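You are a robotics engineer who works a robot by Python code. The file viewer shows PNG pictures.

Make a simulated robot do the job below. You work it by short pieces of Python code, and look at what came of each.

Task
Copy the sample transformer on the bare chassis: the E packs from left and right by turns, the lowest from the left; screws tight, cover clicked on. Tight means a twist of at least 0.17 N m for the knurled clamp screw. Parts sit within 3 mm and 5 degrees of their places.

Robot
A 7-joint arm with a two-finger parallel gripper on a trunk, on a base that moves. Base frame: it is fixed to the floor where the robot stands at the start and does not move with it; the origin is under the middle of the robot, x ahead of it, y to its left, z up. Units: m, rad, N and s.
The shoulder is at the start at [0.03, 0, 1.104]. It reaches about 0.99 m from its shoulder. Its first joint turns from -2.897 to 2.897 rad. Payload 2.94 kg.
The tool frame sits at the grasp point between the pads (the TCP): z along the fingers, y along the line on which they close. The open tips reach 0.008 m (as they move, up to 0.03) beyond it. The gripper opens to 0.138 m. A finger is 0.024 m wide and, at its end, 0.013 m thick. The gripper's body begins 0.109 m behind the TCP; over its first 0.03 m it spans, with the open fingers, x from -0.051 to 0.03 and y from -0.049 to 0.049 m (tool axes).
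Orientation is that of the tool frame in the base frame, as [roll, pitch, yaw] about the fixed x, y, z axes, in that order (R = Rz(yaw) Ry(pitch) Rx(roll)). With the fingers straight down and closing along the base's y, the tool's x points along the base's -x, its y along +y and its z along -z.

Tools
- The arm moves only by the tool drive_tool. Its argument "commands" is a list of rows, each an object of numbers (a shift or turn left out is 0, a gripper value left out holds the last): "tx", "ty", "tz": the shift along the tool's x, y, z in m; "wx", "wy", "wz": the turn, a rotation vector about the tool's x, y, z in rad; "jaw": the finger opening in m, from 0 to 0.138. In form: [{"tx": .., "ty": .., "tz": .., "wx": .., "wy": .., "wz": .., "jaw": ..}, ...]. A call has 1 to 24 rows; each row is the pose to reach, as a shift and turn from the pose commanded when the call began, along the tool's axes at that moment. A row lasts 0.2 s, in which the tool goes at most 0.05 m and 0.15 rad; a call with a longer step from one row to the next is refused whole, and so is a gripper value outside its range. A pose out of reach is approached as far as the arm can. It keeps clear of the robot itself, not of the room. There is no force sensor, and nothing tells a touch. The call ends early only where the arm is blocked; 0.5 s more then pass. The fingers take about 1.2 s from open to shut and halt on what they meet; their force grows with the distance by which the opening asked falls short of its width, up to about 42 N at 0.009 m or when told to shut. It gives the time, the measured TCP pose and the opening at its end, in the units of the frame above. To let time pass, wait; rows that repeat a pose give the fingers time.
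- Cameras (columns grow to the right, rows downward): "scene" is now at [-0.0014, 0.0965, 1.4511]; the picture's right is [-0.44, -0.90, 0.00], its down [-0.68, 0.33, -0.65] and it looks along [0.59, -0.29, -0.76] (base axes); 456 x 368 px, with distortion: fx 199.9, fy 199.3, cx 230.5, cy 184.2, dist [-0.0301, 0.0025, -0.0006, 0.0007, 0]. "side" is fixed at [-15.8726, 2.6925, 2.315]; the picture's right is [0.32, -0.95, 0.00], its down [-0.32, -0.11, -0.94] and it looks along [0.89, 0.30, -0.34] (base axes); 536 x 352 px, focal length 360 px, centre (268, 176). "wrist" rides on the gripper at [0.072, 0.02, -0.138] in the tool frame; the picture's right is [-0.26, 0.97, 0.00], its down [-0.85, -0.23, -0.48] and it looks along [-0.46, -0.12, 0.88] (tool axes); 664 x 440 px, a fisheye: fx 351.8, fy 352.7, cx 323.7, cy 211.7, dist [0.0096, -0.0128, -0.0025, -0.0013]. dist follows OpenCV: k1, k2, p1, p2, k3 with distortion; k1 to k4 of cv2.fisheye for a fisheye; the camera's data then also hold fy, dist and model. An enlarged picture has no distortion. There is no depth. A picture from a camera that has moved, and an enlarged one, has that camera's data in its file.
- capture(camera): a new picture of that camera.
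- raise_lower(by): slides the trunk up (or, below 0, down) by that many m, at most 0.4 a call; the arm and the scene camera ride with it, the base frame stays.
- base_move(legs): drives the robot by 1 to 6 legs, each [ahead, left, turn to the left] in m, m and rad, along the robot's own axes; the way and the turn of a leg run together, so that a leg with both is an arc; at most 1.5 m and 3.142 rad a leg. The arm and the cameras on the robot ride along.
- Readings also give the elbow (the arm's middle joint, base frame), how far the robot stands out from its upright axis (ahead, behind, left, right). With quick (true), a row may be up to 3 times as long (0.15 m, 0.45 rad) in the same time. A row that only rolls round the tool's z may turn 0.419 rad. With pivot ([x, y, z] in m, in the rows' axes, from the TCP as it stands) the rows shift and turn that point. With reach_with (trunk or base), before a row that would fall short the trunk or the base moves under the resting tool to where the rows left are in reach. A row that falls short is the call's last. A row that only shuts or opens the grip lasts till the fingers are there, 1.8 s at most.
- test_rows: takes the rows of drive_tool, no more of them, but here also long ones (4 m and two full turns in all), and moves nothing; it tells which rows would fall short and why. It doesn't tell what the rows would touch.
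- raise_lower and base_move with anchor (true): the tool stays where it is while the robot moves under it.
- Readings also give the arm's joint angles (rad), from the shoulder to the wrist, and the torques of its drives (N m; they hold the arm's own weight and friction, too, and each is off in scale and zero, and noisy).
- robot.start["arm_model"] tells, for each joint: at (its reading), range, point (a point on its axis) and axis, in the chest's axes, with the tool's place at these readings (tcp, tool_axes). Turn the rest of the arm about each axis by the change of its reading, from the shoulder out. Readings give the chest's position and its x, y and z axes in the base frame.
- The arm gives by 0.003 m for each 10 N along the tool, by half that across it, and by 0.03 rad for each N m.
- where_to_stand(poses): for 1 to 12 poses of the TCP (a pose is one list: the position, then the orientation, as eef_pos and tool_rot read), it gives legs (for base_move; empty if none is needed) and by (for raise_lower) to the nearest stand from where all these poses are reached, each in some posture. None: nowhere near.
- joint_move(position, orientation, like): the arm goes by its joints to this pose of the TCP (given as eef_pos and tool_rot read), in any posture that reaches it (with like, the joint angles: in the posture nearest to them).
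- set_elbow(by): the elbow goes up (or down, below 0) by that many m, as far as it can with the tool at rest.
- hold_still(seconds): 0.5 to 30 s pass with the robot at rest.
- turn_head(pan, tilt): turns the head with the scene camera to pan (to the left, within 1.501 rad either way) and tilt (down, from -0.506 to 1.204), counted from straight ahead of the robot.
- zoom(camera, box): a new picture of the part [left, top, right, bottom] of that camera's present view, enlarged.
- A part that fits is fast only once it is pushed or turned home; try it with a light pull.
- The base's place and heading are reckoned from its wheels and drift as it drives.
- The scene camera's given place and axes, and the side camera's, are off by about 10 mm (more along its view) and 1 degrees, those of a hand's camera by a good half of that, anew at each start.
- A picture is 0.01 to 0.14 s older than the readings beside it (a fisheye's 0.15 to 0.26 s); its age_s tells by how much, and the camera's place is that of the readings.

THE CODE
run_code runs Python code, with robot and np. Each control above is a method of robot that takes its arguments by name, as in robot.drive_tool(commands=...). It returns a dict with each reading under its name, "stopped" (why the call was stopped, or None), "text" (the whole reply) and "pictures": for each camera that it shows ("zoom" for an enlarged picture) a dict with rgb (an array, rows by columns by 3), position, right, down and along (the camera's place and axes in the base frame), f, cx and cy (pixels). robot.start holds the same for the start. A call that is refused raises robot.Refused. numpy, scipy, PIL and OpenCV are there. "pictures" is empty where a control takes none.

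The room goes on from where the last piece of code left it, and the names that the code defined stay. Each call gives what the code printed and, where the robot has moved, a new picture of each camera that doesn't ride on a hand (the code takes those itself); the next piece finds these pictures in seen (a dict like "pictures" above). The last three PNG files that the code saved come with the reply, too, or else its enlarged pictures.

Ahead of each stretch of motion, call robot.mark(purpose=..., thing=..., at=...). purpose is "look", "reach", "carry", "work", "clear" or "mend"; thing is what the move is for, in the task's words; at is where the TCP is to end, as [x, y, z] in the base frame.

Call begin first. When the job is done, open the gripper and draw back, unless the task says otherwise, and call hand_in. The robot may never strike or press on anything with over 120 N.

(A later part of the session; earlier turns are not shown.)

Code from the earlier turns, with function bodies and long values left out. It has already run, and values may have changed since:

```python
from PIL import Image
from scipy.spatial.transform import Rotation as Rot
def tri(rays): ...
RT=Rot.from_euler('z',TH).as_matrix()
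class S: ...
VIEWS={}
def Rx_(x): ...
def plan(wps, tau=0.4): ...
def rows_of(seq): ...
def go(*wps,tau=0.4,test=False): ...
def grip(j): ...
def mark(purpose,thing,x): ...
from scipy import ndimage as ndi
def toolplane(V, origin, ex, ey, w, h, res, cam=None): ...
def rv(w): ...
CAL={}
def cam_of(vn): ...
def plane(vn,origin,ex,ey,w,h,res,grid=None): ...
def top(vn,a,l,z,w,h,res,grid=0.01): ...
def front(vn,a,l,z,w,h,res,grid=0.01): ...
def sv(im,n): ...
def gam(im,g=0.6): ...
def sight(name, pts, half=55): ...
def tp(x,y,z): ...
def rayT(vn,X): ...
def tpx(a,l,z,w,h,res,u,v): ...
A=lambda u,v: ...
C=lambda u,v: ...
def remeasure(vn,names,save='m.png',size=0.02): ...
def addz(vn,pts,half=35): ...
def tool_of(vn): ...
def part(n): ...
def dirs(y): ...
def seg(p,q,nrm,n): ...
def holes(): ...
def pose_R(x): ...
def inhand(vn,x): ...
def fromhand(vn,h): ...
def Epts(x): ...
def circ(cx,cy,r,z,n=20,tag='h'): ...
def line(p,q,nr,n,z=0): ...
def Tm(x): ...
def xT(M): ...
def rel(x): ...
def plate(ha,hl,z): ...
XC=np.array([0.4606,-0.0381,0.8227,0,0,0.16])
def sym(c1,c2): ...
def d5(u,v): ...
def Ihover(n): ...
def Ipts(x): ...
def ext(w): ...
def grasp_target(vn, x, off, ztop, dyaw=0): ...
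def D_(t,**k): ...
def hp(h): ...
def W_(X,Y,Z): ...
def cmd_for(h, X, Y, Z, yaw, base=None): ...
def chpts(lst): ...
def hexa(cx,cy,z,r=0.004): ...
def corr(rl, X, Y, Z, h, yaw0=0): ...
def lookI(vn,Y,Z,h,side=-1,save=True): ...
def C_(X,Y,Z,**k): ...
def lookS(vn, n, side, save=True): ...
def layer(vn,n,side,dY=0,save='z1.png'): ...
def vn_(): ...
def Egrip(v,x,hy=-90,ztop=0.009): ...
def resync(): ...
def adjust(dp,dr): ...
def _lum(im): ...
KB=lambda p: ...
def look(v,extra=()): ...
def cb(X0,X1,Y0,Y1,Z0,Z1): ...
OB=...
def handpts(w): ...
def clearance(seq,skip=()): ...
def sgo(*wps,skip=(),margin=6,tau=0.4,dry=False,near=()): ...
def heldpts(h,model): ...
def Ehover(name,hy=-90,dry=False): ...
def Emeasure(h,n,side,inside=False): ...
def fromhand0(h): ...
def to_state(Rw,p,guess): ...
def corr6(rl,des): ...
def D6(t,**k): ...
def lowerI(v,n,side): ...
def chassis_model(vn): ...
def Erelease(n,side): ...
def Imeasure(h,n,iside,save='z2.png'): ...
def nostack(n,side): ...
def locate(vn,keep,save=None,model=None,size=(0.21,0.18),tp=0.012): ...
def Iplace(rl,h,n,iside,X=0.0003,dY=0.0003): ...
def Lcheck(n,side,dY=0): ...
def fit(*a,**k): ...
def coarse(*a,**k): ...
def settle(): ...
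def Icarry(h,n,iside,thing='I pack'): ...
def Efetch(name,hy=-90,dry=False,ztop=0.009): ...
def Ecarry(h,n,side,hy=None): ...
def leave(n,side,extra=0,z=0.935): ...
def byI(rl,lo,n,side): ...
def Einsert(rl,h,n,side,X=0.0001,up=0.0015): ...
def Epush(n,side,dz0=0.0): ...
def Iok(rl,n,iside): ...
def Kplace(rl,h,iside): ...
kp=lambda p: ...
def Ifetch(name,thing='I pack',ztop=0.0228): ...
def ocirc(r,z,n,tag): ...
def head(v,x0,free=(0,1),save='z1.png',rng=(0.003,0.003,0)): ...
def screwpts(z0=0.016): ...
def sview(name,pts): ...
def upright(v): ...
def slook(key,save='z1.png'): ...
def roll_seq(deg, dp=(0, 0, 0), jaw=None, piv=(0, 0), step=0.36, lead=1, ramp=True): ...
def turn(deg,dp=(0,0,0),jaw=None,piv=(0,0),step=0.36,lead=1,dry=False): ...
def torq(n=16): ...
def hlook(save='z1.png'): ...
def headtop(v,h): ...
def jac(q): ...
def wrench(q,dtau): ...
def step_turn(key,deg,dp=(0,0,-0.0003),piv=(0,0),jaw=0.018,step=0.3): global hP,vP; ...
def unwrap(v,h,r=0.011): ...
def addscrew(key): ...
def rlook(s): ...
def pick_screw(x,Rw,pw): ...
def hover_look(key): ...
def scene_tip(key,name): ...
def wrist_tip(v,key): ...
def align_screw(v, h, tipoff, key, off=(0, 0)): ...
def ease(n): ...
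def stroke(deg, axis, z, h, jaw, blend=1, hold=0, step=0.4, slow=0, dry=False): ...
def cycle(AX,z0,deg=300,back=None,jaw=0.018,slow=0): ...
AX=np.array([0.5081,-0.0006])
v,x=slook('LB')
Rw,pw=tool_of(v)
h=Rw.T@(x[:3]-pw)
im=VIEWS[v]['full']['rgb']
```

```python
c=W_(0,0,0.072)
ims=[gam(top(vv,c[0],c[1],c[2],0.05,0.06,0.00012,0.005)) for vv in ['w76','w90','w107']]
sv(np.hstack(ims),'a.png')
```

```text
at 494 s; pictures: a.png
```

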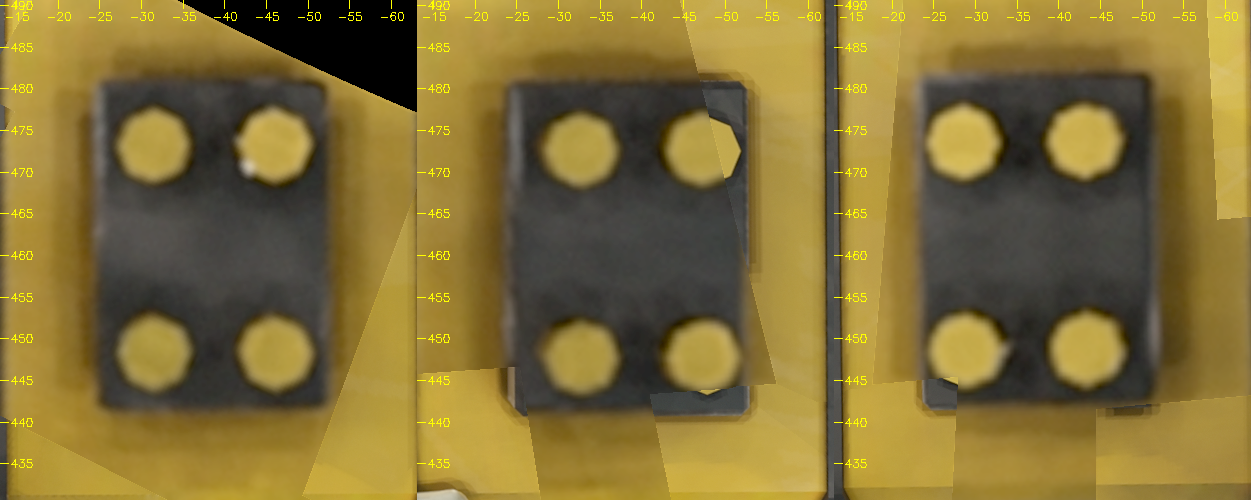

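```python
def tri_px(obs,c,w,h,res):
    X,e=tri([rayT(vv,tpx(c[0],c[1],c[2],w,h,res,*uv)) for vv,uv in obs.items()])
    return X,e
def inch(X): return np.round(pose_R(XC).T@(X-XC[:3])*1000,1)
c=W_(0,0,0.072)
for nm,ob in dict(TL=[(154,146),(164,150),(130,142)],TR=[(275,146),(286,150),(251,141)],BL=[(154,352),(164,357),(132,349)],BR=[(276,353),(285,357),(253,349)],bTL=[(102,81),(104,82),(87,73)],bBR=[(327,407),(330,413),(312,404)]).items():
    X,e=tri_px(dict(zip(['w76','w90','w107'],ob)),c,0.05,0.06,0.00012);print(nm,inch(X),np.round(np.array(e)*1000,2))
# views that show the sample's cover and the loose cover
def sees(vv,X):
    R,o=cam_of(vv);d=R.T@(np.array(X)-o);return np.degrees(np.arccos(d[2]/np.linalg.norm(d))),np.linalg.norm(d)
for nm,X in dict(sample=(0.78,-0.015,0.93),cover=(0.765,0.415,0.812)).items():
    L=[(round(sees(k,X)[1],2),round(sees(k,X)[0]),k) for k in VIEWS if VIEWS[k]['cam']=='wrist' and sees(k,X)[0]<50]
    print(nm,sorted(L)[:14])
print({k:np.round(p,4) for k,p in CAL['P'].items()})
```

```text
TL [12.9  7.  80.3] [0.57 0.43 0.66]
TR [12.9 -6.8 80.5] [0.57 0.45 0.73]
BL [-10.8   7.   79.8] [0.49 0.43 0.6 ]
BR [-10.8  -6.9  79.8] [0.59 0.43 0.65]
bTL [20.6 13.  76.2] [0.63 0.41 0.78]
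bBR [-17.9 -13.1  76.5] [0.48 0.56 0.58]
sample [(np.float64(0.28), 38, 'w73'), (np.float64(0.29), 35, 'w72'), (np.float64(0.29), 47, 'w3'), (np.float64(0.36), 49, 'w19'), (np.float64(0.37), 45, 'w20'), (np.float64(0.4), 48, 'w21'), (np.float64(0.4), 48, 'w22'), (np.float64(0.4), 49, 'w6'), (np.float64(0.41), 45, 'w5'), (np.float64(0.45), 33, 'w2'), (np.float64(0.45), 46, 'w91'), (np.float64(0.45), 48, 'w71'), (np.float64(0.45), 48, 'w89'), (np.float64(0.45), 49, 'w63')]
cover [(np.float64(0.3), 47, 'w4'), (np.float64(0.35), 41, 'w3'), (np.float64(0.65), 43, 'w91'), (np.float64(0.66), 39, 'w80'), (np.float64(0.66), 40, 'w83'), (np.float64(0.69), 46, 'w46'), (np.float64(0.69), 47, 'w29'), (np.float64(0.7), 45, 'w60'), (np.float64(0.72), 43, 'w72'), (np.float64(0.72), 44, 'w73'), (np.float64(0.74), 47, 'w45'), (np.float64(0.74), 48, 'w28'), (np.float64(0.75), 46, 'w59')]
{'E1f': array([0.4722, 0.2479, 0.8219]), 'E1n': array([0.3772, 0.2428, 0.8218]), 'E2f': array([0.4572, 0.345 , 0.8222]), 'E2n': array([0.3619, 0.3444, 0.8223]), 'E4f': array([0.6176, 0.2406, 0.8218]), 'E4n': array([0.5226, 0.2405, 0.8216]), 'E5f': array([0.6171, 0.3454, 0.8224]), 'E5n': array([0.522 , 0.3451, 0.8224]), 'I1f': array([ 0.4597, -0.2941,  0.8211]), 'I1n': array([ 0.3648, -0.2896,  0.821 ]), 'I2f': array([ 0.4591, -0.343 ,  0.8209]), 'I2n': array([ 0.3641, -0.3432,  0.8208]), 'I3f': array([ 0.4592, -0.393 ,  0.8207]), 'I3n': array([ 0.3642, -0.3933,  0.8206]), 'I4f': array([ 0.4594, -0.4432,  0.8204]), 'I4n': array([ 0.3644, -0.4435,  0.8204]), 'I5f': array([ 0.6043, -0.3093,  0.8209]), 'I5n': array([ 0.5092, -0.3095,  0.8209]), 'I6f': array([ 0.6167, -0.3491,  0.8209]), 'I6n': array([ 0.5216, -0.3493,  0.8209]), 'K1f': array([ 0.6194, -0.3926,  0.8207]), 'K1n': array([ 0.5241, -0.3928,  0.8208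]), 'K2f': array([ 0.6181, -0.4537,  0.8207]), 'K2n': array([ 0.5232, -0.4574,  0.8206]), 'bChFL': array([0.5336, 0.0507, 0.8062]), 'bChFR': array([ 0.5334, -0.1259,  0.8063]), 'bChNL': array([0.3872, 0.0498, 0.8059]), 'bChNR': array([ 0.3879, -0.1266,  0.8053]), 'bEfNR': array([0.5021, 0.1492, 0.8041]), 'bEnFR': array([0.4781, 0.1491, 0.8042]), 'bEnNR': array([0.3421, 0.1486, 0.8043]), 'bIfFL': array([ 0.6391, -0.2547,  0.8035]), 'bIfNL': array([ 0.5031, -0.2548,  0.8035]), 'bIfNR': array([ 0.504 , -0.4813,  0.8028]), 'bInFL': array([ 0.4791, -0.2549,  0.8036]), 'bInFR': array([ 0.48  , -0.4813,  0.8028]), 'bInNL': array([ 0.3432, -0.2552,  0.8037]), 'bInNR': array([ 0.3439, -0.4817,  0.8027]), 'bSaNL': array([0.6929, 0.0912, 0.8046]), 'bSaNR': array([ 0.6929, -0.1259,  0.8048]), 'bSbNL': array([0.708 , 0.0711, 0.8456]), 'bSbNR': array([ 0.7094, -0.1063,  0.8444]), 'bSrFL': array([ 0.7425, -0.1776,  0.804 ]), 'bSrNL': array([ 0.7196, -0.1772,  0.8034]), 'bSrNR': array([ 0.7204, -0.3677,  0.8028]), 'cFL': array([0.5083, 0.0001, 0.821 ]), 'cFR': array([ 0.5075, -0.0759,  0.8222]), 'cNL': array([ 0.4131, -0.0003,  0.8213]), 'cNR': array([ 0.4134, -0.0763,  0.8208]), 'E3n': array([0.3621, 0.4498, 0.8227]), 'E3f': array([0.4573, 0.4504, 0.8227]), 'E6n': array([0.5226, 0.4507, 0.8227]), 'E6f': array([0.6177, 0.4512, 0.8227])}
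at 494 s; pictures: none, as the robot has not moved
```

```python
cs=np.array([0.781,-0.017,0.945])
ims=[gam(top(vv,*cs,0.12,0.14,0.00028,0.01),0.8) for vv in ['w72','w3','s12']]
sv(np.hstack(ims),'a.png')
cc=np.array([0.765,0.415,0.812])
ims=[gam(top(vv,*cc,0.08,0.08,0.0002,0.01),0.8) for vv in ['w3','w4','s1']]
sv(np.hstack(ims),'b.png')
for vv in ['w72','w3','w4','s12','s1']: print(vv,np.round(cam_of(vv)[1],3))
```

```text
w72 [ 0.703 -0.262  1.06 ]
w3 [0.687 0.212 1.089]
w4 [0.686 0.208 1.017]
s12 [0.061 0.071 1.434]
s1 [0.061 0.072 1.433]
at 494 s; pictures: a.png, b.png
```

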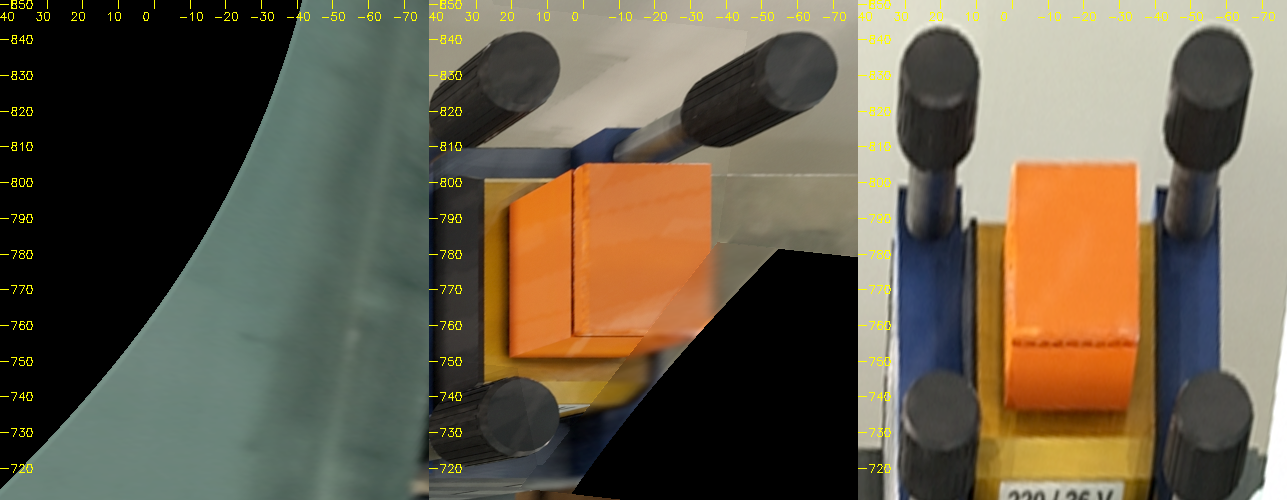

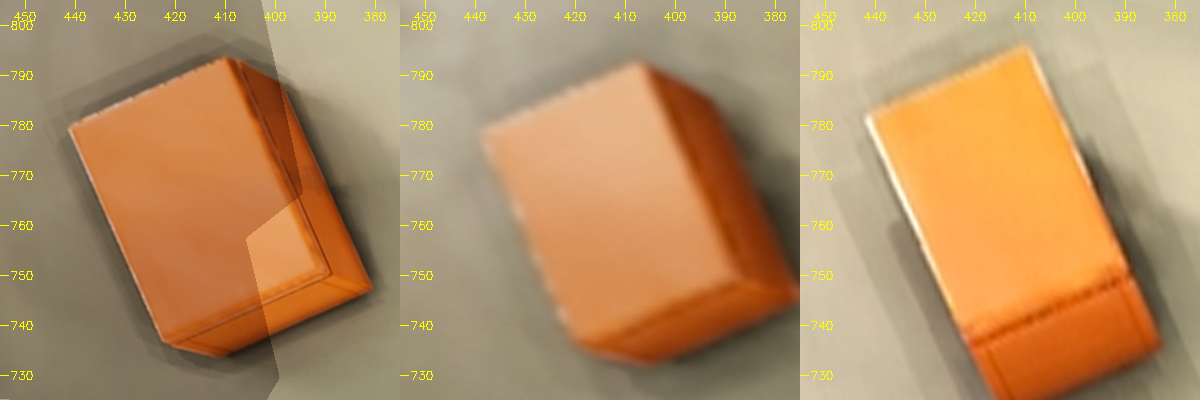

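```python
addscrew('LB');S.held=None
TI=17.;YW=24.3
def tcp_for(tip,yaw,tilt,back=0.):
    z=(RT.T@Rx_(np.r_[0,0,0,yaw,tilt,0]))[:,2];return np.array(tip)-(0.029+back)*z
g=tcp_for([0.7676,0.4162,0.8062],YW,TI);hv=tcp_for([0.7676,0.4162,0.8062],YW,TI,0.026);print(g,hv)
OB['cover']=(np.array([0.736,0.389,0.79]),np.array([0.794,0.441,0.8135]))
W=[dict(dz=0.03,v=0.14),dict(z=0.975,dyaw=10),dict(a=0.63,l=0.22,z=0.985,yaw=-50,tilt=7,roll=0,jaw=0.054),dict(a=hv[0]-0.016,l=hv[1]-0.012,z=hv[2]+0.05,yaw=YW-8,tilt=TI),dict(a=hv[0],l=hv[1],z=hv[2],yaw=YW,v=0.15)]
jw=S.jaw;S.jaw=0.031;w0=S.last['gripper_width'];S.last['gripper_width']=0.031
sgo(*W,dict(a=g[0],l=g[1],z=g[2]),skip=('sLB','cover'),dry=True)
sgo(*W,skip=('sLB',),dry=True)
S.jaw=jw;S.last['gripper_width']=w0
```

```text
[0.7599 0.4127 0.8339] [0.7529 0.4096 0.8588]
25 rows; clearance mm {'coil': 10.2, 'stack': 21.9, 'table': 4.1, 'barL': 13.8}
25 rows: every row is in reach
25 rows; clearance mm {'coil': 10.2, 'stack': 21.8, 'barL': 13.8, 'cover': 14.5}
25 rows: every row is in reach
at 494 s; pictures: scene, side
```

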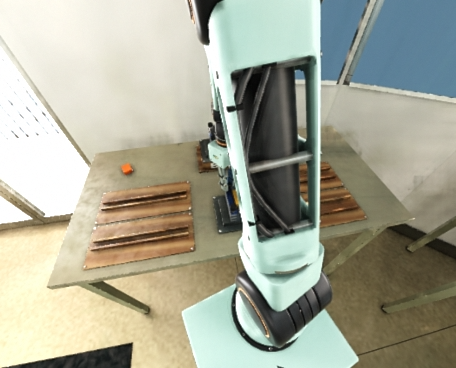

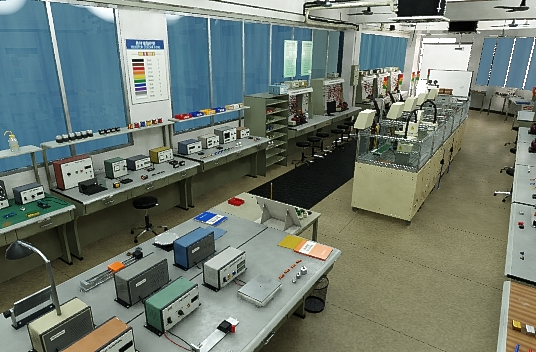

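```python
mark('clear','clamp screw',[AX[0],AX[1],0.96])
grip(0.031)
mark('reach','cover',g)
W=[dict(dz=0.026,v=0.14),dict(z=0.975,dyaw=10,w=0.745),dict(a=0.63,l=0.22,z=0.985,yaw=-50,tilt=7,roll=0,jaw=0.054,w=0.745),dict(a=hv[0]-0.016,l=hv[1]-0.012,z=hv[2]+0.045,yaw=YW-12,tilt=TI,w=0.745),dict(a=hv[0],l=hv[1],z=hv[2],yaw=YW,v=0.16,w=0.745)]
sgo(*W,skip=('sLB',))
settle()
v=vn_();sight(v,[(0.765,0.415,0.812,70),(0.775,0.42,0.812,45),(0.752,0.409,0.806,45)])
im=VIEWS[v]['full']['rgb'];Image.fromarray(im).resize((996,660),Image.LANCZOS).save('w.png')
sv(gam(top(v,0.765,0.415,0.8125,0.08,0.08,0.0001,0.005),0.8),'a.png');print(v,cam_of(v)[1])
```

```text
t=495.0 cmd [   0.5081   -0.0006    0.9211 -143.9928   -0.2528   -0.042 ] err mm [-0.9  0.8 -0.2] rot mrad [-0.9 -0.2 -7.9] w 0.0309 stop None
   q [-0.115, 0.311, -0.389, 2.157, 0.185, 0.698, 2.386] tau [-0.93, -10.77, -1.12, -7.35, 0.16, 0.06, -0.02] chest z 1.1062
23 rows; clearance mm {'coil': 10.2, 'stack': 21.9, 'barL': 13.8, 'cover': 14.5}
t=500.1 cmd [ 0.7529  0.4096  0.8588 24.3    17.      0.    ] err mm [ 1.5 -0.2 -2.4] rot mrad [ 1.6  4.8 -3. ] w 0.0537 stop None
   q [-0.255, 1.189, 0.237, 0.757, -0.33, 0.932, 0.319] tau [-0.36, -22.74, 0.61, -8.98, 0.07, -0.51, 0.0] chest z 1.1062
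grab w115 8.5 s
w115 [0.6532 0.3833 0.9664]
at 501 s; pictures: scene, side, w.png, a.png
```

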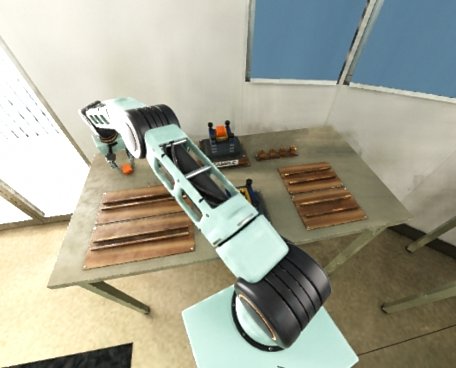

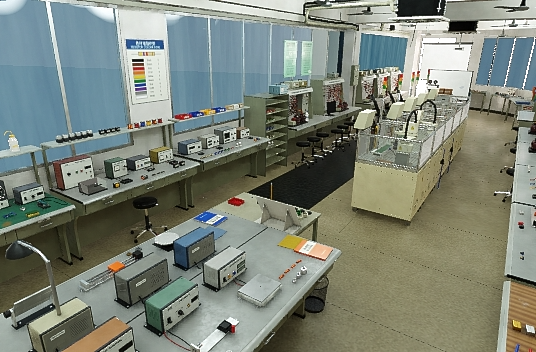

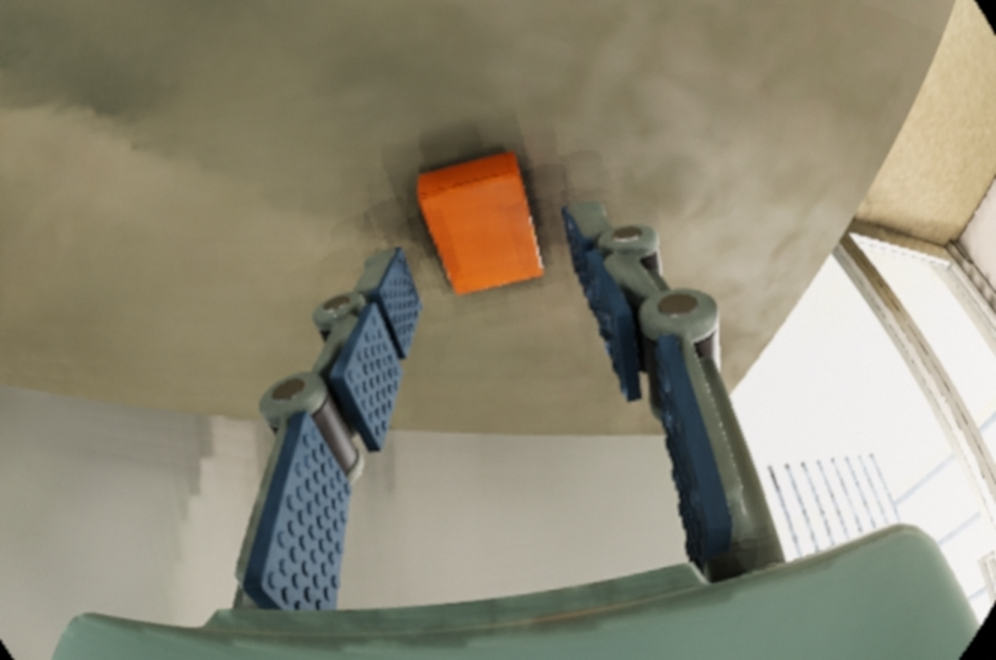

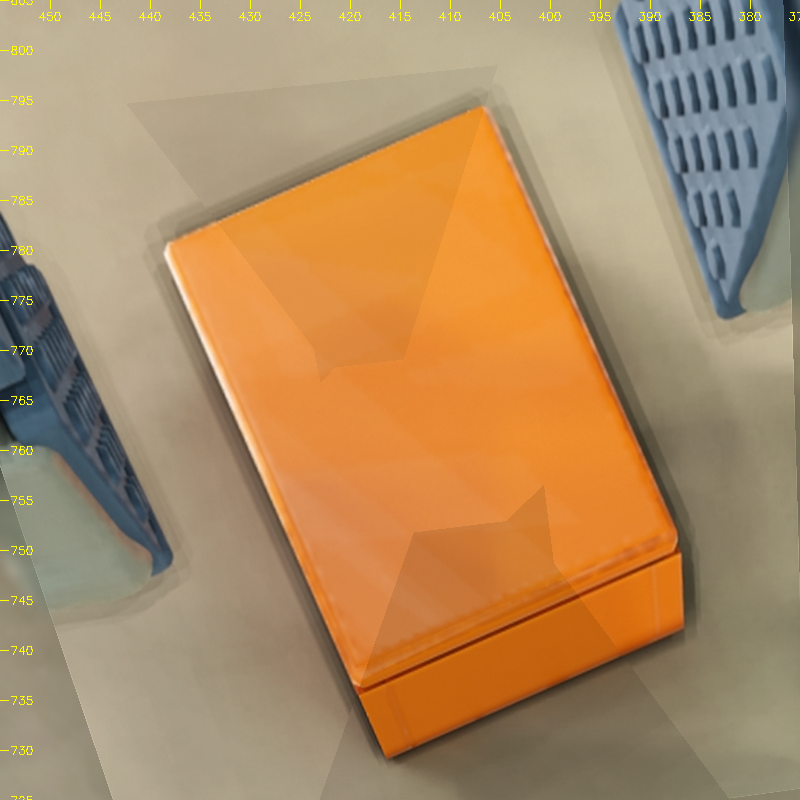

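```python
Rw,pw=tool_of(v);yw=np.degrees(np.arctan2(-Rw[1,0],-Rw[0,0]));print('yaw now',yw)
tip=np.array([0.7680,0.4140,0.8066]);g=tip-0.029*Rw[:,2];t=S.x.copy();t[:3]+=g-pw;t[3]+=23.7-yw;print(t,np.round((g-pw)*1000,1))
mark('reach','cover',t)
sgo(dict(D_(t),a=t[0]-0.003,l=t[1]-0.001,z=t[2]+0.011,v=0.09),D_(t,v=0.05),skip=('cover',),near=('table',))
grip(0.027)
settle()
v=vn_();sight(v,[(0.765,0.413,0.812,70),(0.775,0.42,0.812,45),(0.752,0.409,0.806,45)])
sv(gam(top(v,0.765,0.413,0.8135,0.08,0.08,0.0001,0.005),0.8),'a.png');print(v,cam_of(v)[1])
V=sview('s17',[(0.765,0.413,0.812)]);sv(V['zs'][0]['rgb'],'b.png')
```

```text
yaw now 23.95643613783152
[ 0.7588  0.411   0.8365 24.0436 17.      0.    ] [  5.9   1.4 -22.3]
4 rows; clearance mm {'table': 6.6}
t=501.7 cmd [ 0.7588  0.411   0.8365 24.0436 17.      0.    ] err mm [ 0.2  0.  -2.1] rot mrad [ 2.   3.9 -0.5] w 0.0537 stop None
   q [-0.26, 1.248, 0.234, 0.703, -0.33, 0.925, 0.312] tau [-0.29, -23.6, 0.85, -8.89, -0.04, -0.56, 0.0] chest z 1.1062
t=502.8 cmd [ 0.7588  0.411   0.8365 24.0436 17.      0.    ] err mm [ 0.4 -0.1 -2. ] rot mrad [ 2.   3.9 -0.5] w 0.0354 stop None
   q [-0.26, 1.248, 0.234, 0.705, -0.33, 0.925, 0.312] tau [-0.2, -23.45, 1.22, -8.84, 0.08, -0.52, -0.04] chest z 1.1062
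grab w116 9.2 s
w116 [0.6578 0.385  0.9442]
grab s17 1.4 s
at 503 s; pictures: scene, side, a.png, b.png
```

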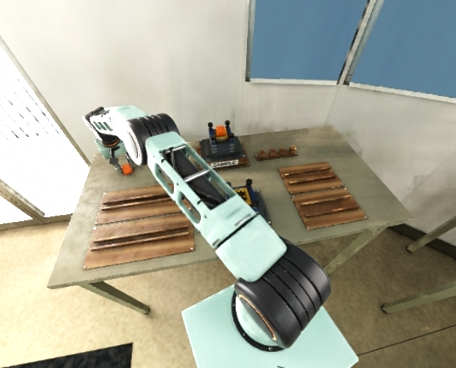

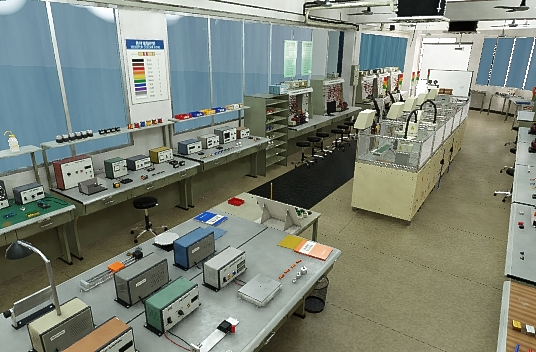

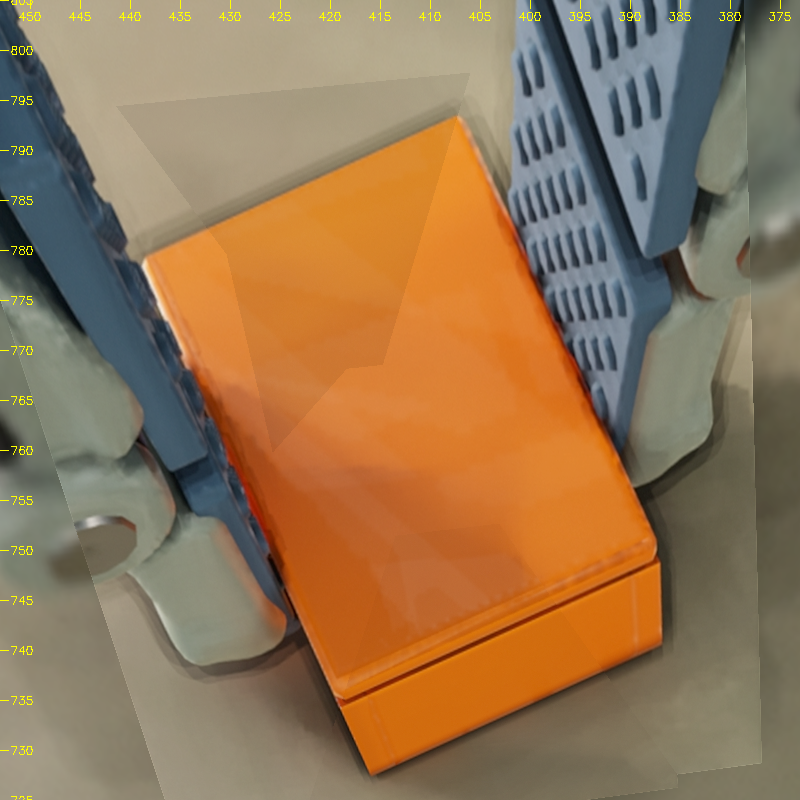

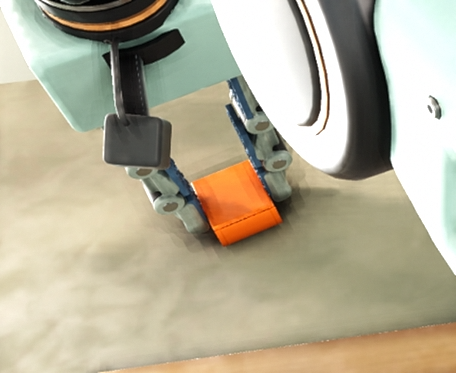

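```python
def E_(p,q,nr,n): return [s+('h',) for s in seg(np.array(p)*1e-3,np.array(q)*1e-3,nr,n)]
Lc,Wc=23.75,17.7
CV=E_((-Lc,-Wc,0),(-Lc,Wc,0),(-1,0,0),14)+E_((-Lc,-Wc,13.4),(-Lc,Wc,13.4),(-1,0,0),10)+E_((Lc-.5,-Wc+1,15.3),(Lc-.5,Wc-1,15.3),(1,0,0),12)
for s in(-1,1):
    CV+=E_((-Lc,s*Wc,0.5),(-Lc,s*Wc,13),(0,s,0),8)+E_((-Lc+1,s*(Wc-.1),14.6),(-14,s*(Wc-.1),14.6),(0,s,0),5)+E_((16,s*(Wc-.1),14.6),(Lc-1,s*(Wc-.1),14.6),(0,s,0),4)
x0=np.array([0.7642,0.4128,0.799,0,0,23.7])
xc=fit('w116',CV,x0,free=(0,1,2,5),wins=(0.001,0.0006,0.0004,0.0003),pol=False,save='z1.png',size=(0.07,0.08))
xc2=fit('w116',CV,xc,wins=(0.0004,0.0003),pol=False)
xc3=fit('w115',CV,x0,free=(0,1,2,5),wins=(0.001,0.0006,0.0004,0.0003),pol=False)
HC=inhand('w116',xc);print(np.round(HC[1]*1000,2),np.round(Rot.from_matrix(HC[0]).as_euler('xyz',degrees=True),2))
cp=np.array([(x,y,z) for x in np.linspace(-.024,.024,5) for y in np.linspace(-.018,.018,4) for z in(0,.0155)])
S.held=cp@HC[0].T+HC[1]
OB.pop('cover')
# TCP for the cover's rim centre at chassis (1,0,Z), level
def cover_state(Z,X=0.001,Y=0.0):
    Rw=pose_R(XC)@HC[0].T;return to_state(Rw,W_(X,Y,Z)-Rw@HC[1],np.r_[0,0,0,0,17,0])
t=cover_state(0.092);print(t,cover_state(0.068))
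W=[dict(dz=0.03,da=-0.003,v=0.12),dict(a=0.70,l=0.34,z=0.93,yaw=20),dict(a=0.50,l=0.06,z=0.985,yaw=4),dict(a=t[0],l=t[1],z=0.975,yaw=t[3],tilt=t[4],roll=t[5],v=0.18),dict(z=t[2],v=0.09)]
sgo(*W,dry=True)
```

```text
fit w116 [763.59 412.9  799.89] [ 0.   0.  24.3] n 65 inl 50 med mm 0.031
fit w116 [763.22 412.7  800.37] [-0.28  0.62 24.22] n 70 inl 67 med mm 0.030
fit w115 [764.38 412.72 799.47] [ 0.    0.   23.99] n 68 inl 59 med mm 0.043
[ 5.31 -0.03 34.55] [179.89 -16.85 179.7 ]
[ 0.4567 -0.0382  0.9493 -0.1838 16.845  -0.2058] [ 0.4567 -0.0382  0.9253 -0.1838 16.845  -0.2058]
18 rows; clearance mm {'coil': 24.0, 'pins': 11.0, 'table': 3.3, 'sLF': 17.9, 'sRB': 16.4, 'sRF': 17.9, 'sLB': 16.4}
18 rows: every row is in reach
at 503 s; pictures: scene, side, z1.png
```

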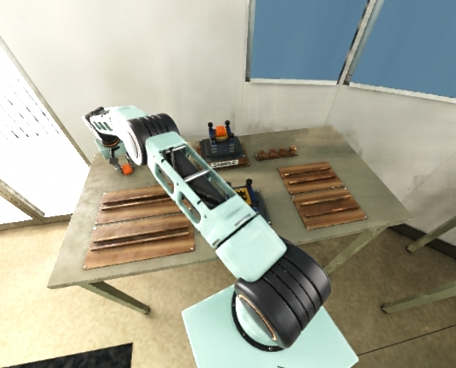

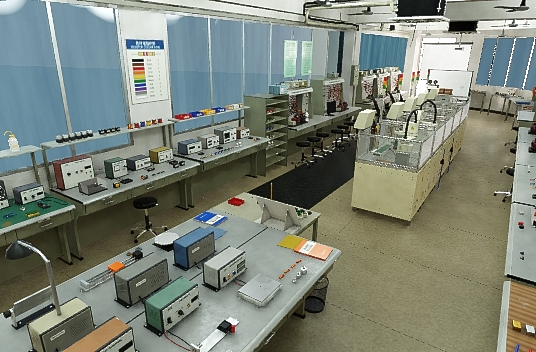

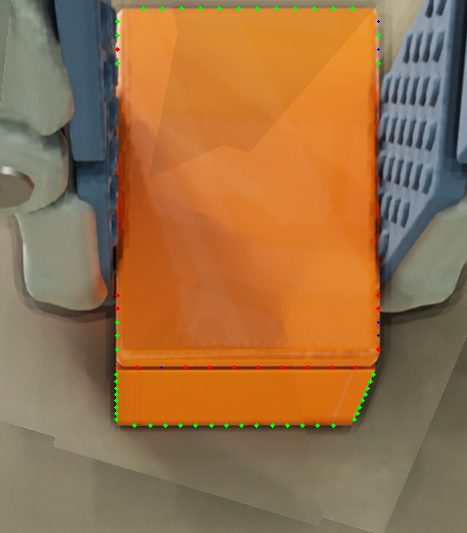

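```python
seq=plan(W+[dict(z=0.918)]);k=int(np.ceil(len(seq)/24));txt=robot.test_rows(commands=rows_of(seq[::-1][::k][::-1]))['text'];print(txt)
assert 'every row' in txt
mark('carry','cover',cover_state(0.068))
sgo(*W,near=('table',))
settle()
def clook(save='z1.png'):
    v=vn_();look(v,[(0,0,0.09,65),(-0.02,0,0.075,45),(0.02,0,0.1,45),(-0.0475,0.038,0.083,35),(-0.0475,-0.038,0.083,35)]);locate(v,KB,tp=0.03)
    x=fit(v,CV,fromhand(v,HC),wins=(0.0008,0.0005,0.0003),pol=False,save=save,size=(0.07,0.1));r=rel(x)
    h=inhand(v,x);print('in hand',np.round(h[1]*1000,2),np.round(Rot.from_matrix(h[0]).as_euler('xyz',degrees=True),2));return v,x,r
v,x,rl=clook()
c=W_(0,0,0.0763);sv(gam(top(v,c[0]-0.01,c[1],c[2],0.07,0.08,0.0001,0.005),0.7),'a.png')
im=VIEWS[v]['full']['rgb'];Image.fromarray(im).resize((996,660),Image.LANCZOS).save('w.png')
```

```text
every row is in reach
18 rows; clearance mm {'coil': 24.0, 'pins': 11.0, 'table': 3.3, 'sLF': 17.9, 'sRB': 16.4, 'sRF': 17.9, 'sLB': 16.4}
t=507.4 cmd [ 0.4567 -0.0382  0.9493 -0.1838 16.845  -0.2058] err mm [-0.7 -0.3 -1.7] rot mrad [-6.9  3.  -0.9] w 0.0354 stop None
   q [0.328, -0.045, -0.026, 2.531, 0.061, 0.365, -0.141] tau [0.14, -6.66, -0.02, -7.57, 0.08, -0.43, 0.09] chest z 1.1059
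grab w117 25.9 s
fit w117 [461.58 -38.96 822.49] [0.06 0.23 0.09] n 132 inl 132 med mm 0.034
tool - cmd mm [-1.9   0.8  -1.22] mrad [-6.1 -1.   0.9]
fit w117 [459.76 -37.54 913.25] [-0.74 -0.34  0.15] n 61 inl 60 med mm 0.027
in chassis mm [-0.83  0.57 90.55] deg [-0.74 -0.34 -0.01]
in hand [ 5.35 -0.06 34.78] [179.48 -16.55 179.77]
at 508 s; pictures: scene, side, z1.png, a.png, w.png
```

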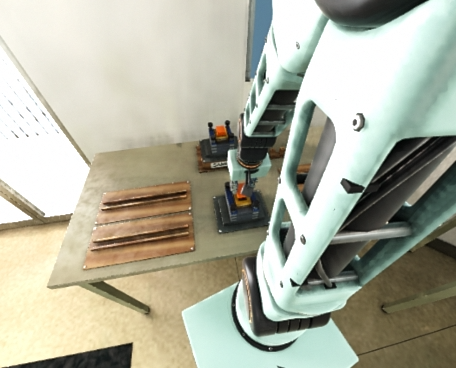

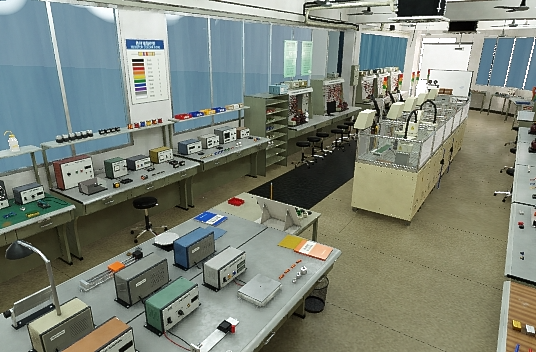

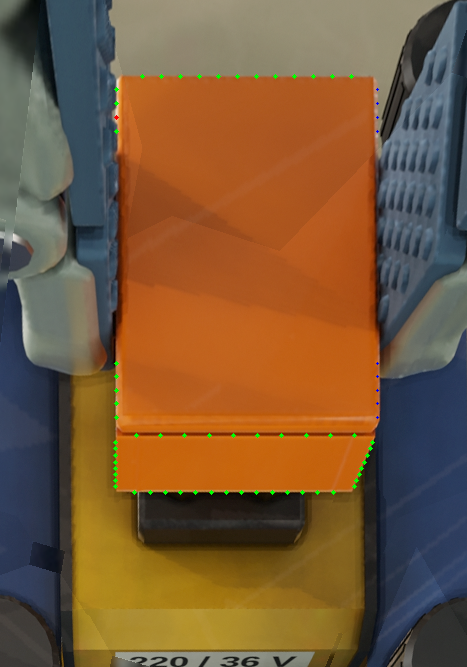

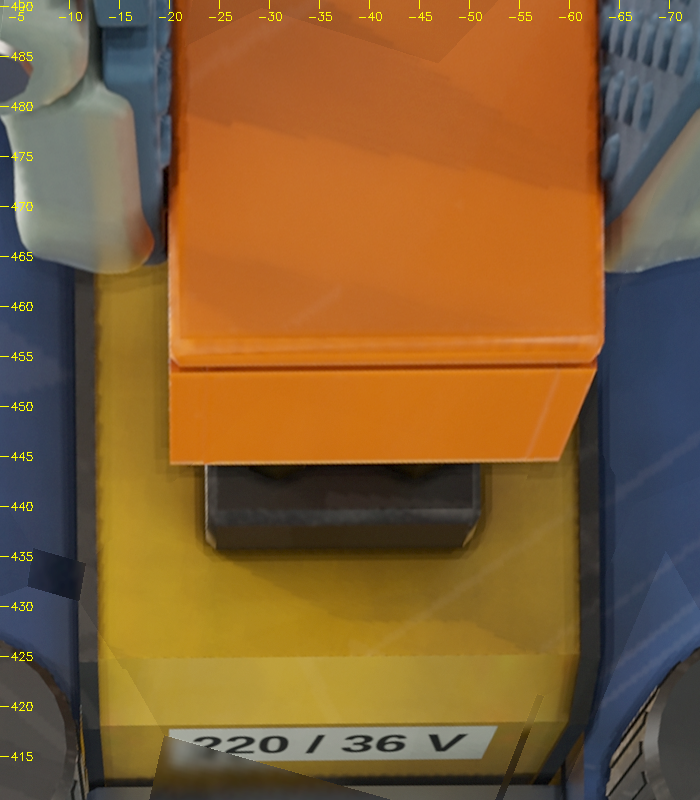

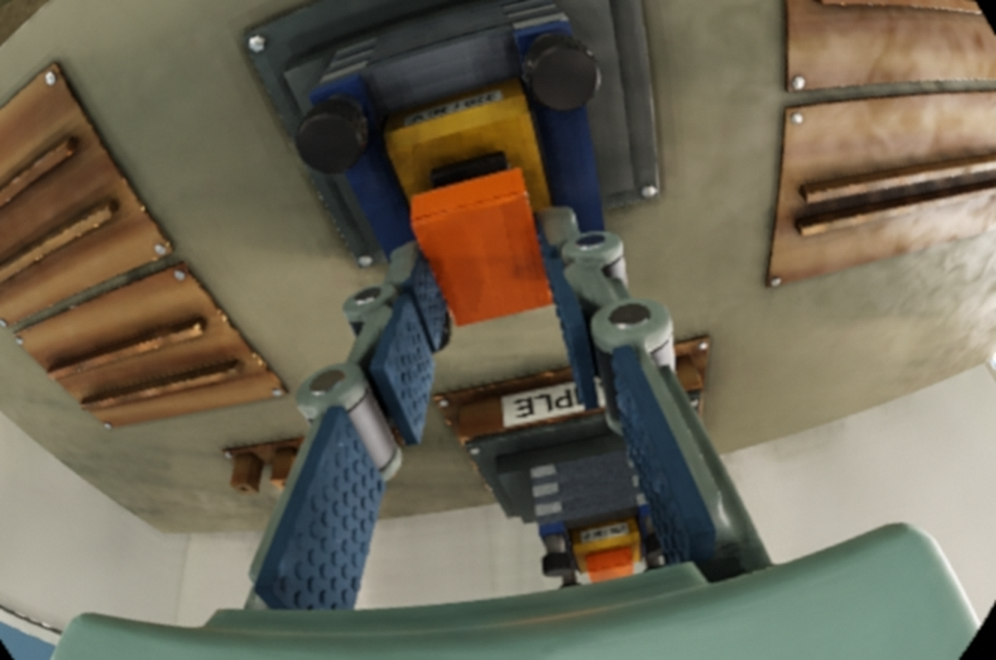

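```python
t=corr6(rl,[0.0004,0.00025,0.0755,-0.15,-0.05,0]);print(t)
go(dict(D6(t),z=t[2]+0.009,t=0.3),dict(z=t[2],v=0.03))
settle();print(S.last['joint torques'])
v,x,rl=clook()
c=W_(0,0,0.0665);sv(gam(top(v,c[0]-0.01,c[1],c[2],0.07,0.08,0.0001,0.005),0.7),'a.png')
```

```text
[ 0.4581 -0.0389  0.9343 -0.3492 16.5457 -0.8203]
t=509.0 cmd [ 0.4581 -0.0389  0.9343 -0.3492 16.5457 -0.8203] err mm [-0.9  1.4  0.3] rot mrad [-4.5  4.8 -0.3] w 0.0354 stop None
   q [0.328, 0.005, -0.037, 2.534, 0.112, 0.323, -0.195] tau [-0.44, -7.1, 0.0, -6.6, 0.21, -0.46, -0.01] chest z 1.1059
[-0.46, -7.05, 0.14, -6.91, 0.14, -0.53, -0.03]
grab w118 25.8 s
fit w118 [460.5  -37.89 823.52] [0.11 0.12 0.11] n 124 inl 114 med mm 0.040
tool - cmd mm [-0.98  1.39 -0.19] mrad [-6.3  2.7  0.5]
fit w118 [461.18 -37.27 899.94] [-0.04  1.3   0.17] n 65 inl 59 med mm 0.035
in chassis mm [ 0.58  0.83 77.24] deg [-0.04  1.3   0.01]
in hand [ 5.73 -0.04 33.89] [179.62 -17.69 179.74]
at 510 s; pictures: scene, side, z1.png, a.png
```

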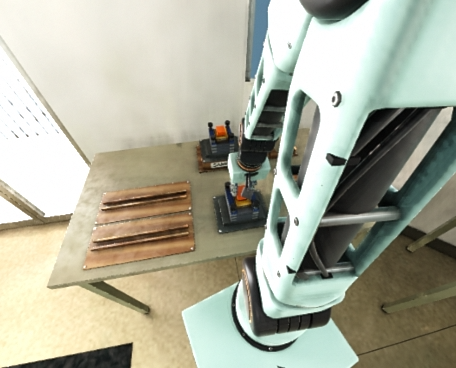

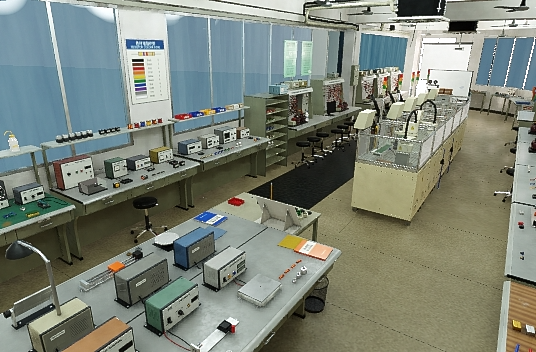

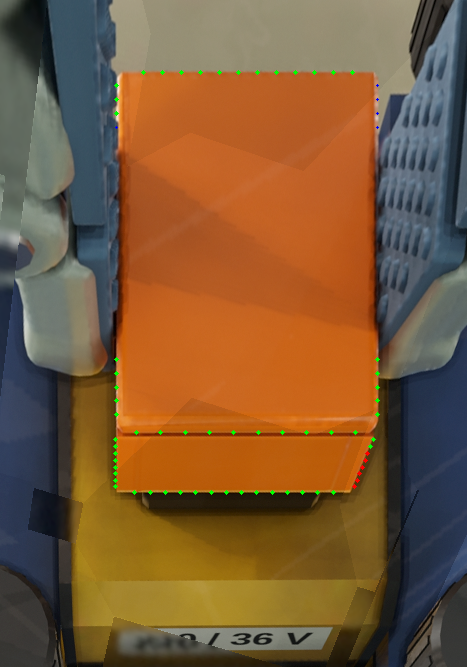

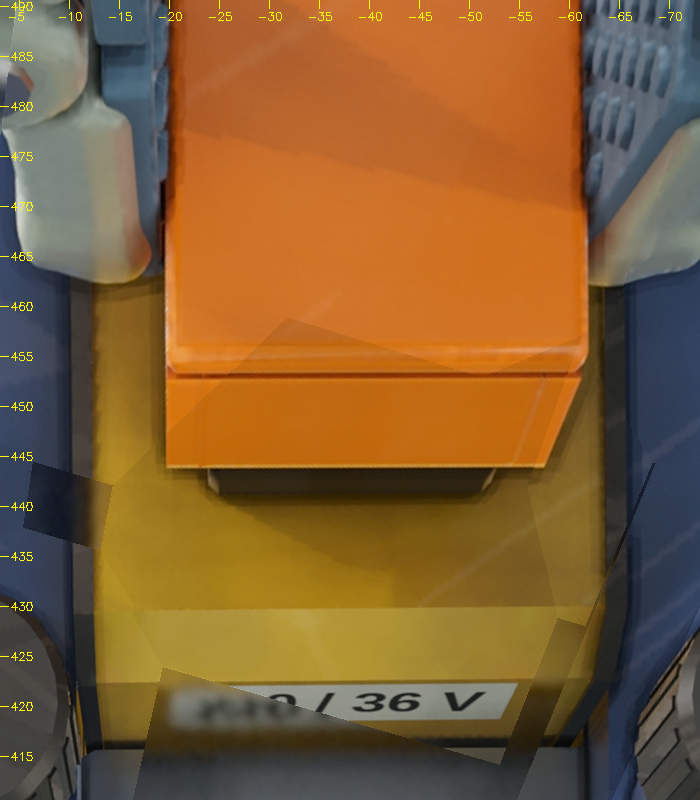

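```python
r0=rel(fromhand(v,HC))
t=S.x.copy();t[0]+=0.0005-r0[0];t[1]+=0.0002-r0[1];zseat=t[2]+0.0665-r0[2];print('seat cmd z',zseat)
mark('work','cover',[t[0],t[1],zseat])
try:
    go(dict(a=t[0],l=t[1],dz=-0.002,t=0.25),dict(z=zseat-0.004,v=0.014))
except RuntimeError as e: print(e)
settle();print(S.last['joint torques'],S.last['eef_pos'])
v,x,rl=clook();rel(fromhand(v,HC))
c=W_(0,0,0.0665);sv(gam(top(v,c[0]-0.01,c[1],c[2],0.07,0.08,0.0001,0.005),0.7),'a.png')
V=sview('s18',[W_(0,0,0.07)]);sv(V['zs'][0]['rgb'],'b.png')
```

```text
in chassis mm [ 1.17  0.84 76.73] deg [0.23 0.45 0.04]
seat cmd z 0.924028412141077
t=511.3 cmd [ 0.4574 -0.0395  0.92   -0.3492 16.5457 -0.8203] err mm [-0.3  0.   4.9] rot mrad [ -5.5 -12.2   0.4] w 0.0354 stop None
   q [0.332, 0.026, -0.038, 2.553, 0.141, 0.267, -0.23] tau [0.08, -1.87, -0.55, -3.32, 0.08, -0.01, 0.03] chest z 1.1039
[-0.27, -2.21, -0.26, -3.59, 0.09, -0.11, -0.05] [0.4303, -0.1603, 0.925]
grab w119 25.3 s
fit w119 [461.99 -39.15 821.88] [0.08 0.24 0.04] n 123 inl 119 med mm 0.040
tool - cmd mm [-1.77  1.21  5.77] mrad [ -7.9 -14.4   1.1]
fit w119 [460.3  -38.28 891.82] [-0.31  3.13 -0.14] n 65 inl 62 med mm 0.034
in chassis mm [-0.31 -0.18 69.12] deg [-0.31  3.13 -0.3 ]
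in hand [ 5.72 -0.18 33.81] [ 179.31  -20.51 -179.87]
in chassis mm [ 0.3  -0.02 68.54] deg [ 0.13 -0.53  0.08]
grab s18 1.5 s
at 512 s; pictures: scene, side, z1.png, a.png, b.png
```

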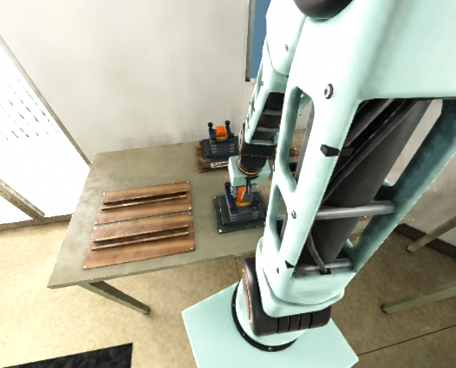

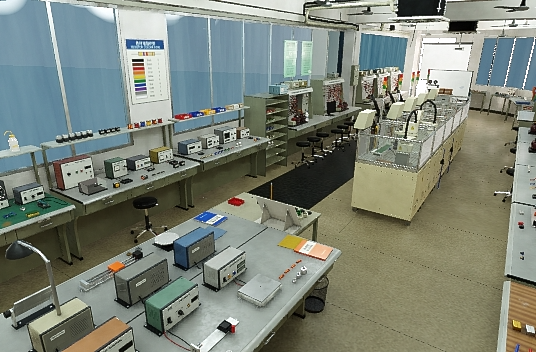

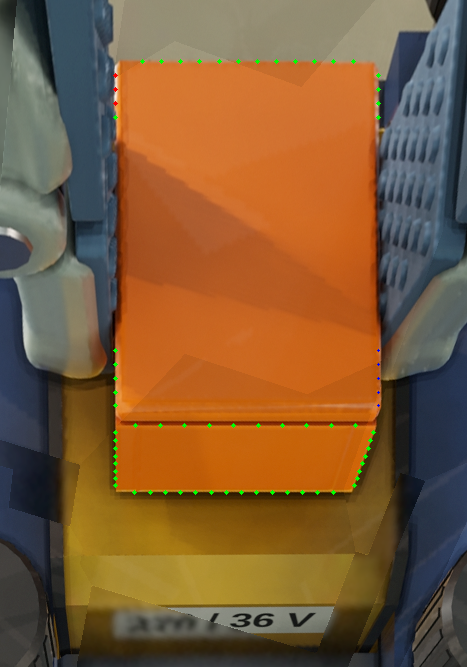

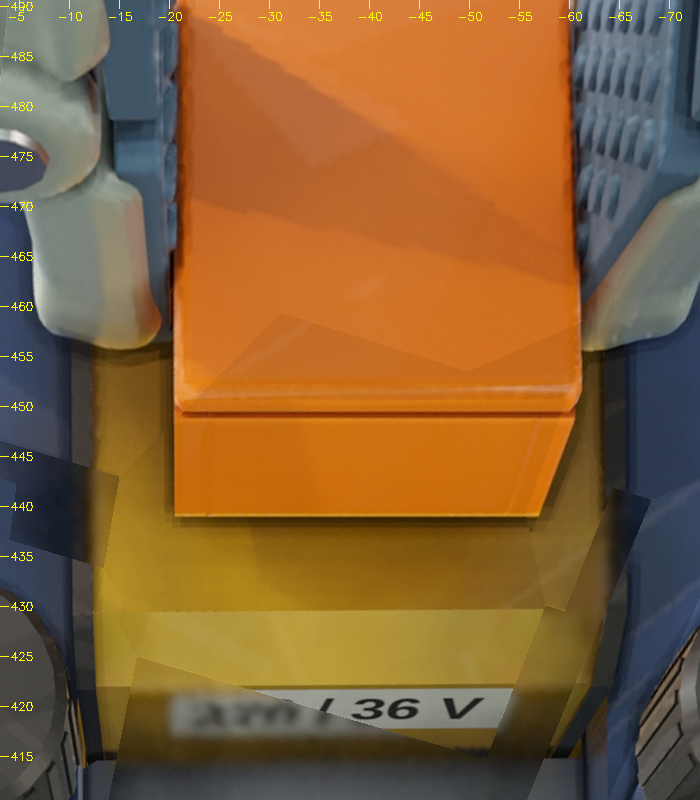

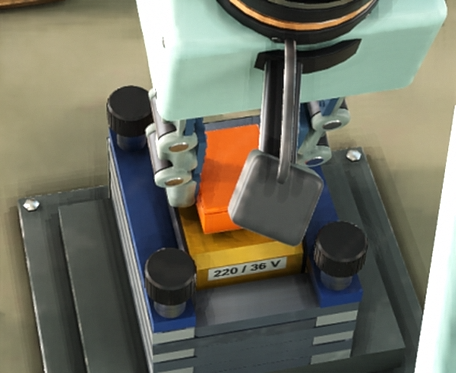

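```python
Rh,ph=HC
ims=[gam(toolplane(VIEWS[vv],ph+Rh@np.array([0.004,0,0.0]),-Rh[:,1],-Rh[:,0],0.045,0.08,0.0001,cam=(CAL['Rc'],CAL['tc'])),0.8) for vv in ['w116','w118','w119']]
sv(np.hstack(ims),'a.png')
for im in ims:
    g=np.abs(np.diff(ndi.gaussian_filter1d(im[:,150:300].astype(float).mean(1),1.5,axis=0),axis=0)).sum(1)
    from scipy.signal import find_peaks
    pk=find_peaks(g,height=4)[0];print(pk,np.round(g[pk]))
wrench(S.last['joint angles'],np.array([-0.1,-2.04,-0.4,-3.45,0.085,-0.06,-0.01])-np.array([-0.45,-7.2,0.07,-6.6,0.18,-0.5,-0.02]))
```

```text
[ 34  42  52 559 564 573 578 588 594 599 677 682] [ 9.  6. 29.  5.  9.  8.  9. 46. 47.  5. 35. 15.]
[ 53 565 574 589 594 599 678 703 708 713] [29.  5.  8. 33. 34.  4. 72.  4.  6. 12.]
[ 58 545 550 555 560 567 573 578 670 676 681 689 762] [24.  5.  7.  7.  5. 34. 38.  5. 65.  7. 11.  5. 24.]
arm pushes F [  3.4  -1.6 -16.9] +- [0.8 0.7 0.9] M [0.17 0.05 0.04]
at 512 s; pictures: a.png
```

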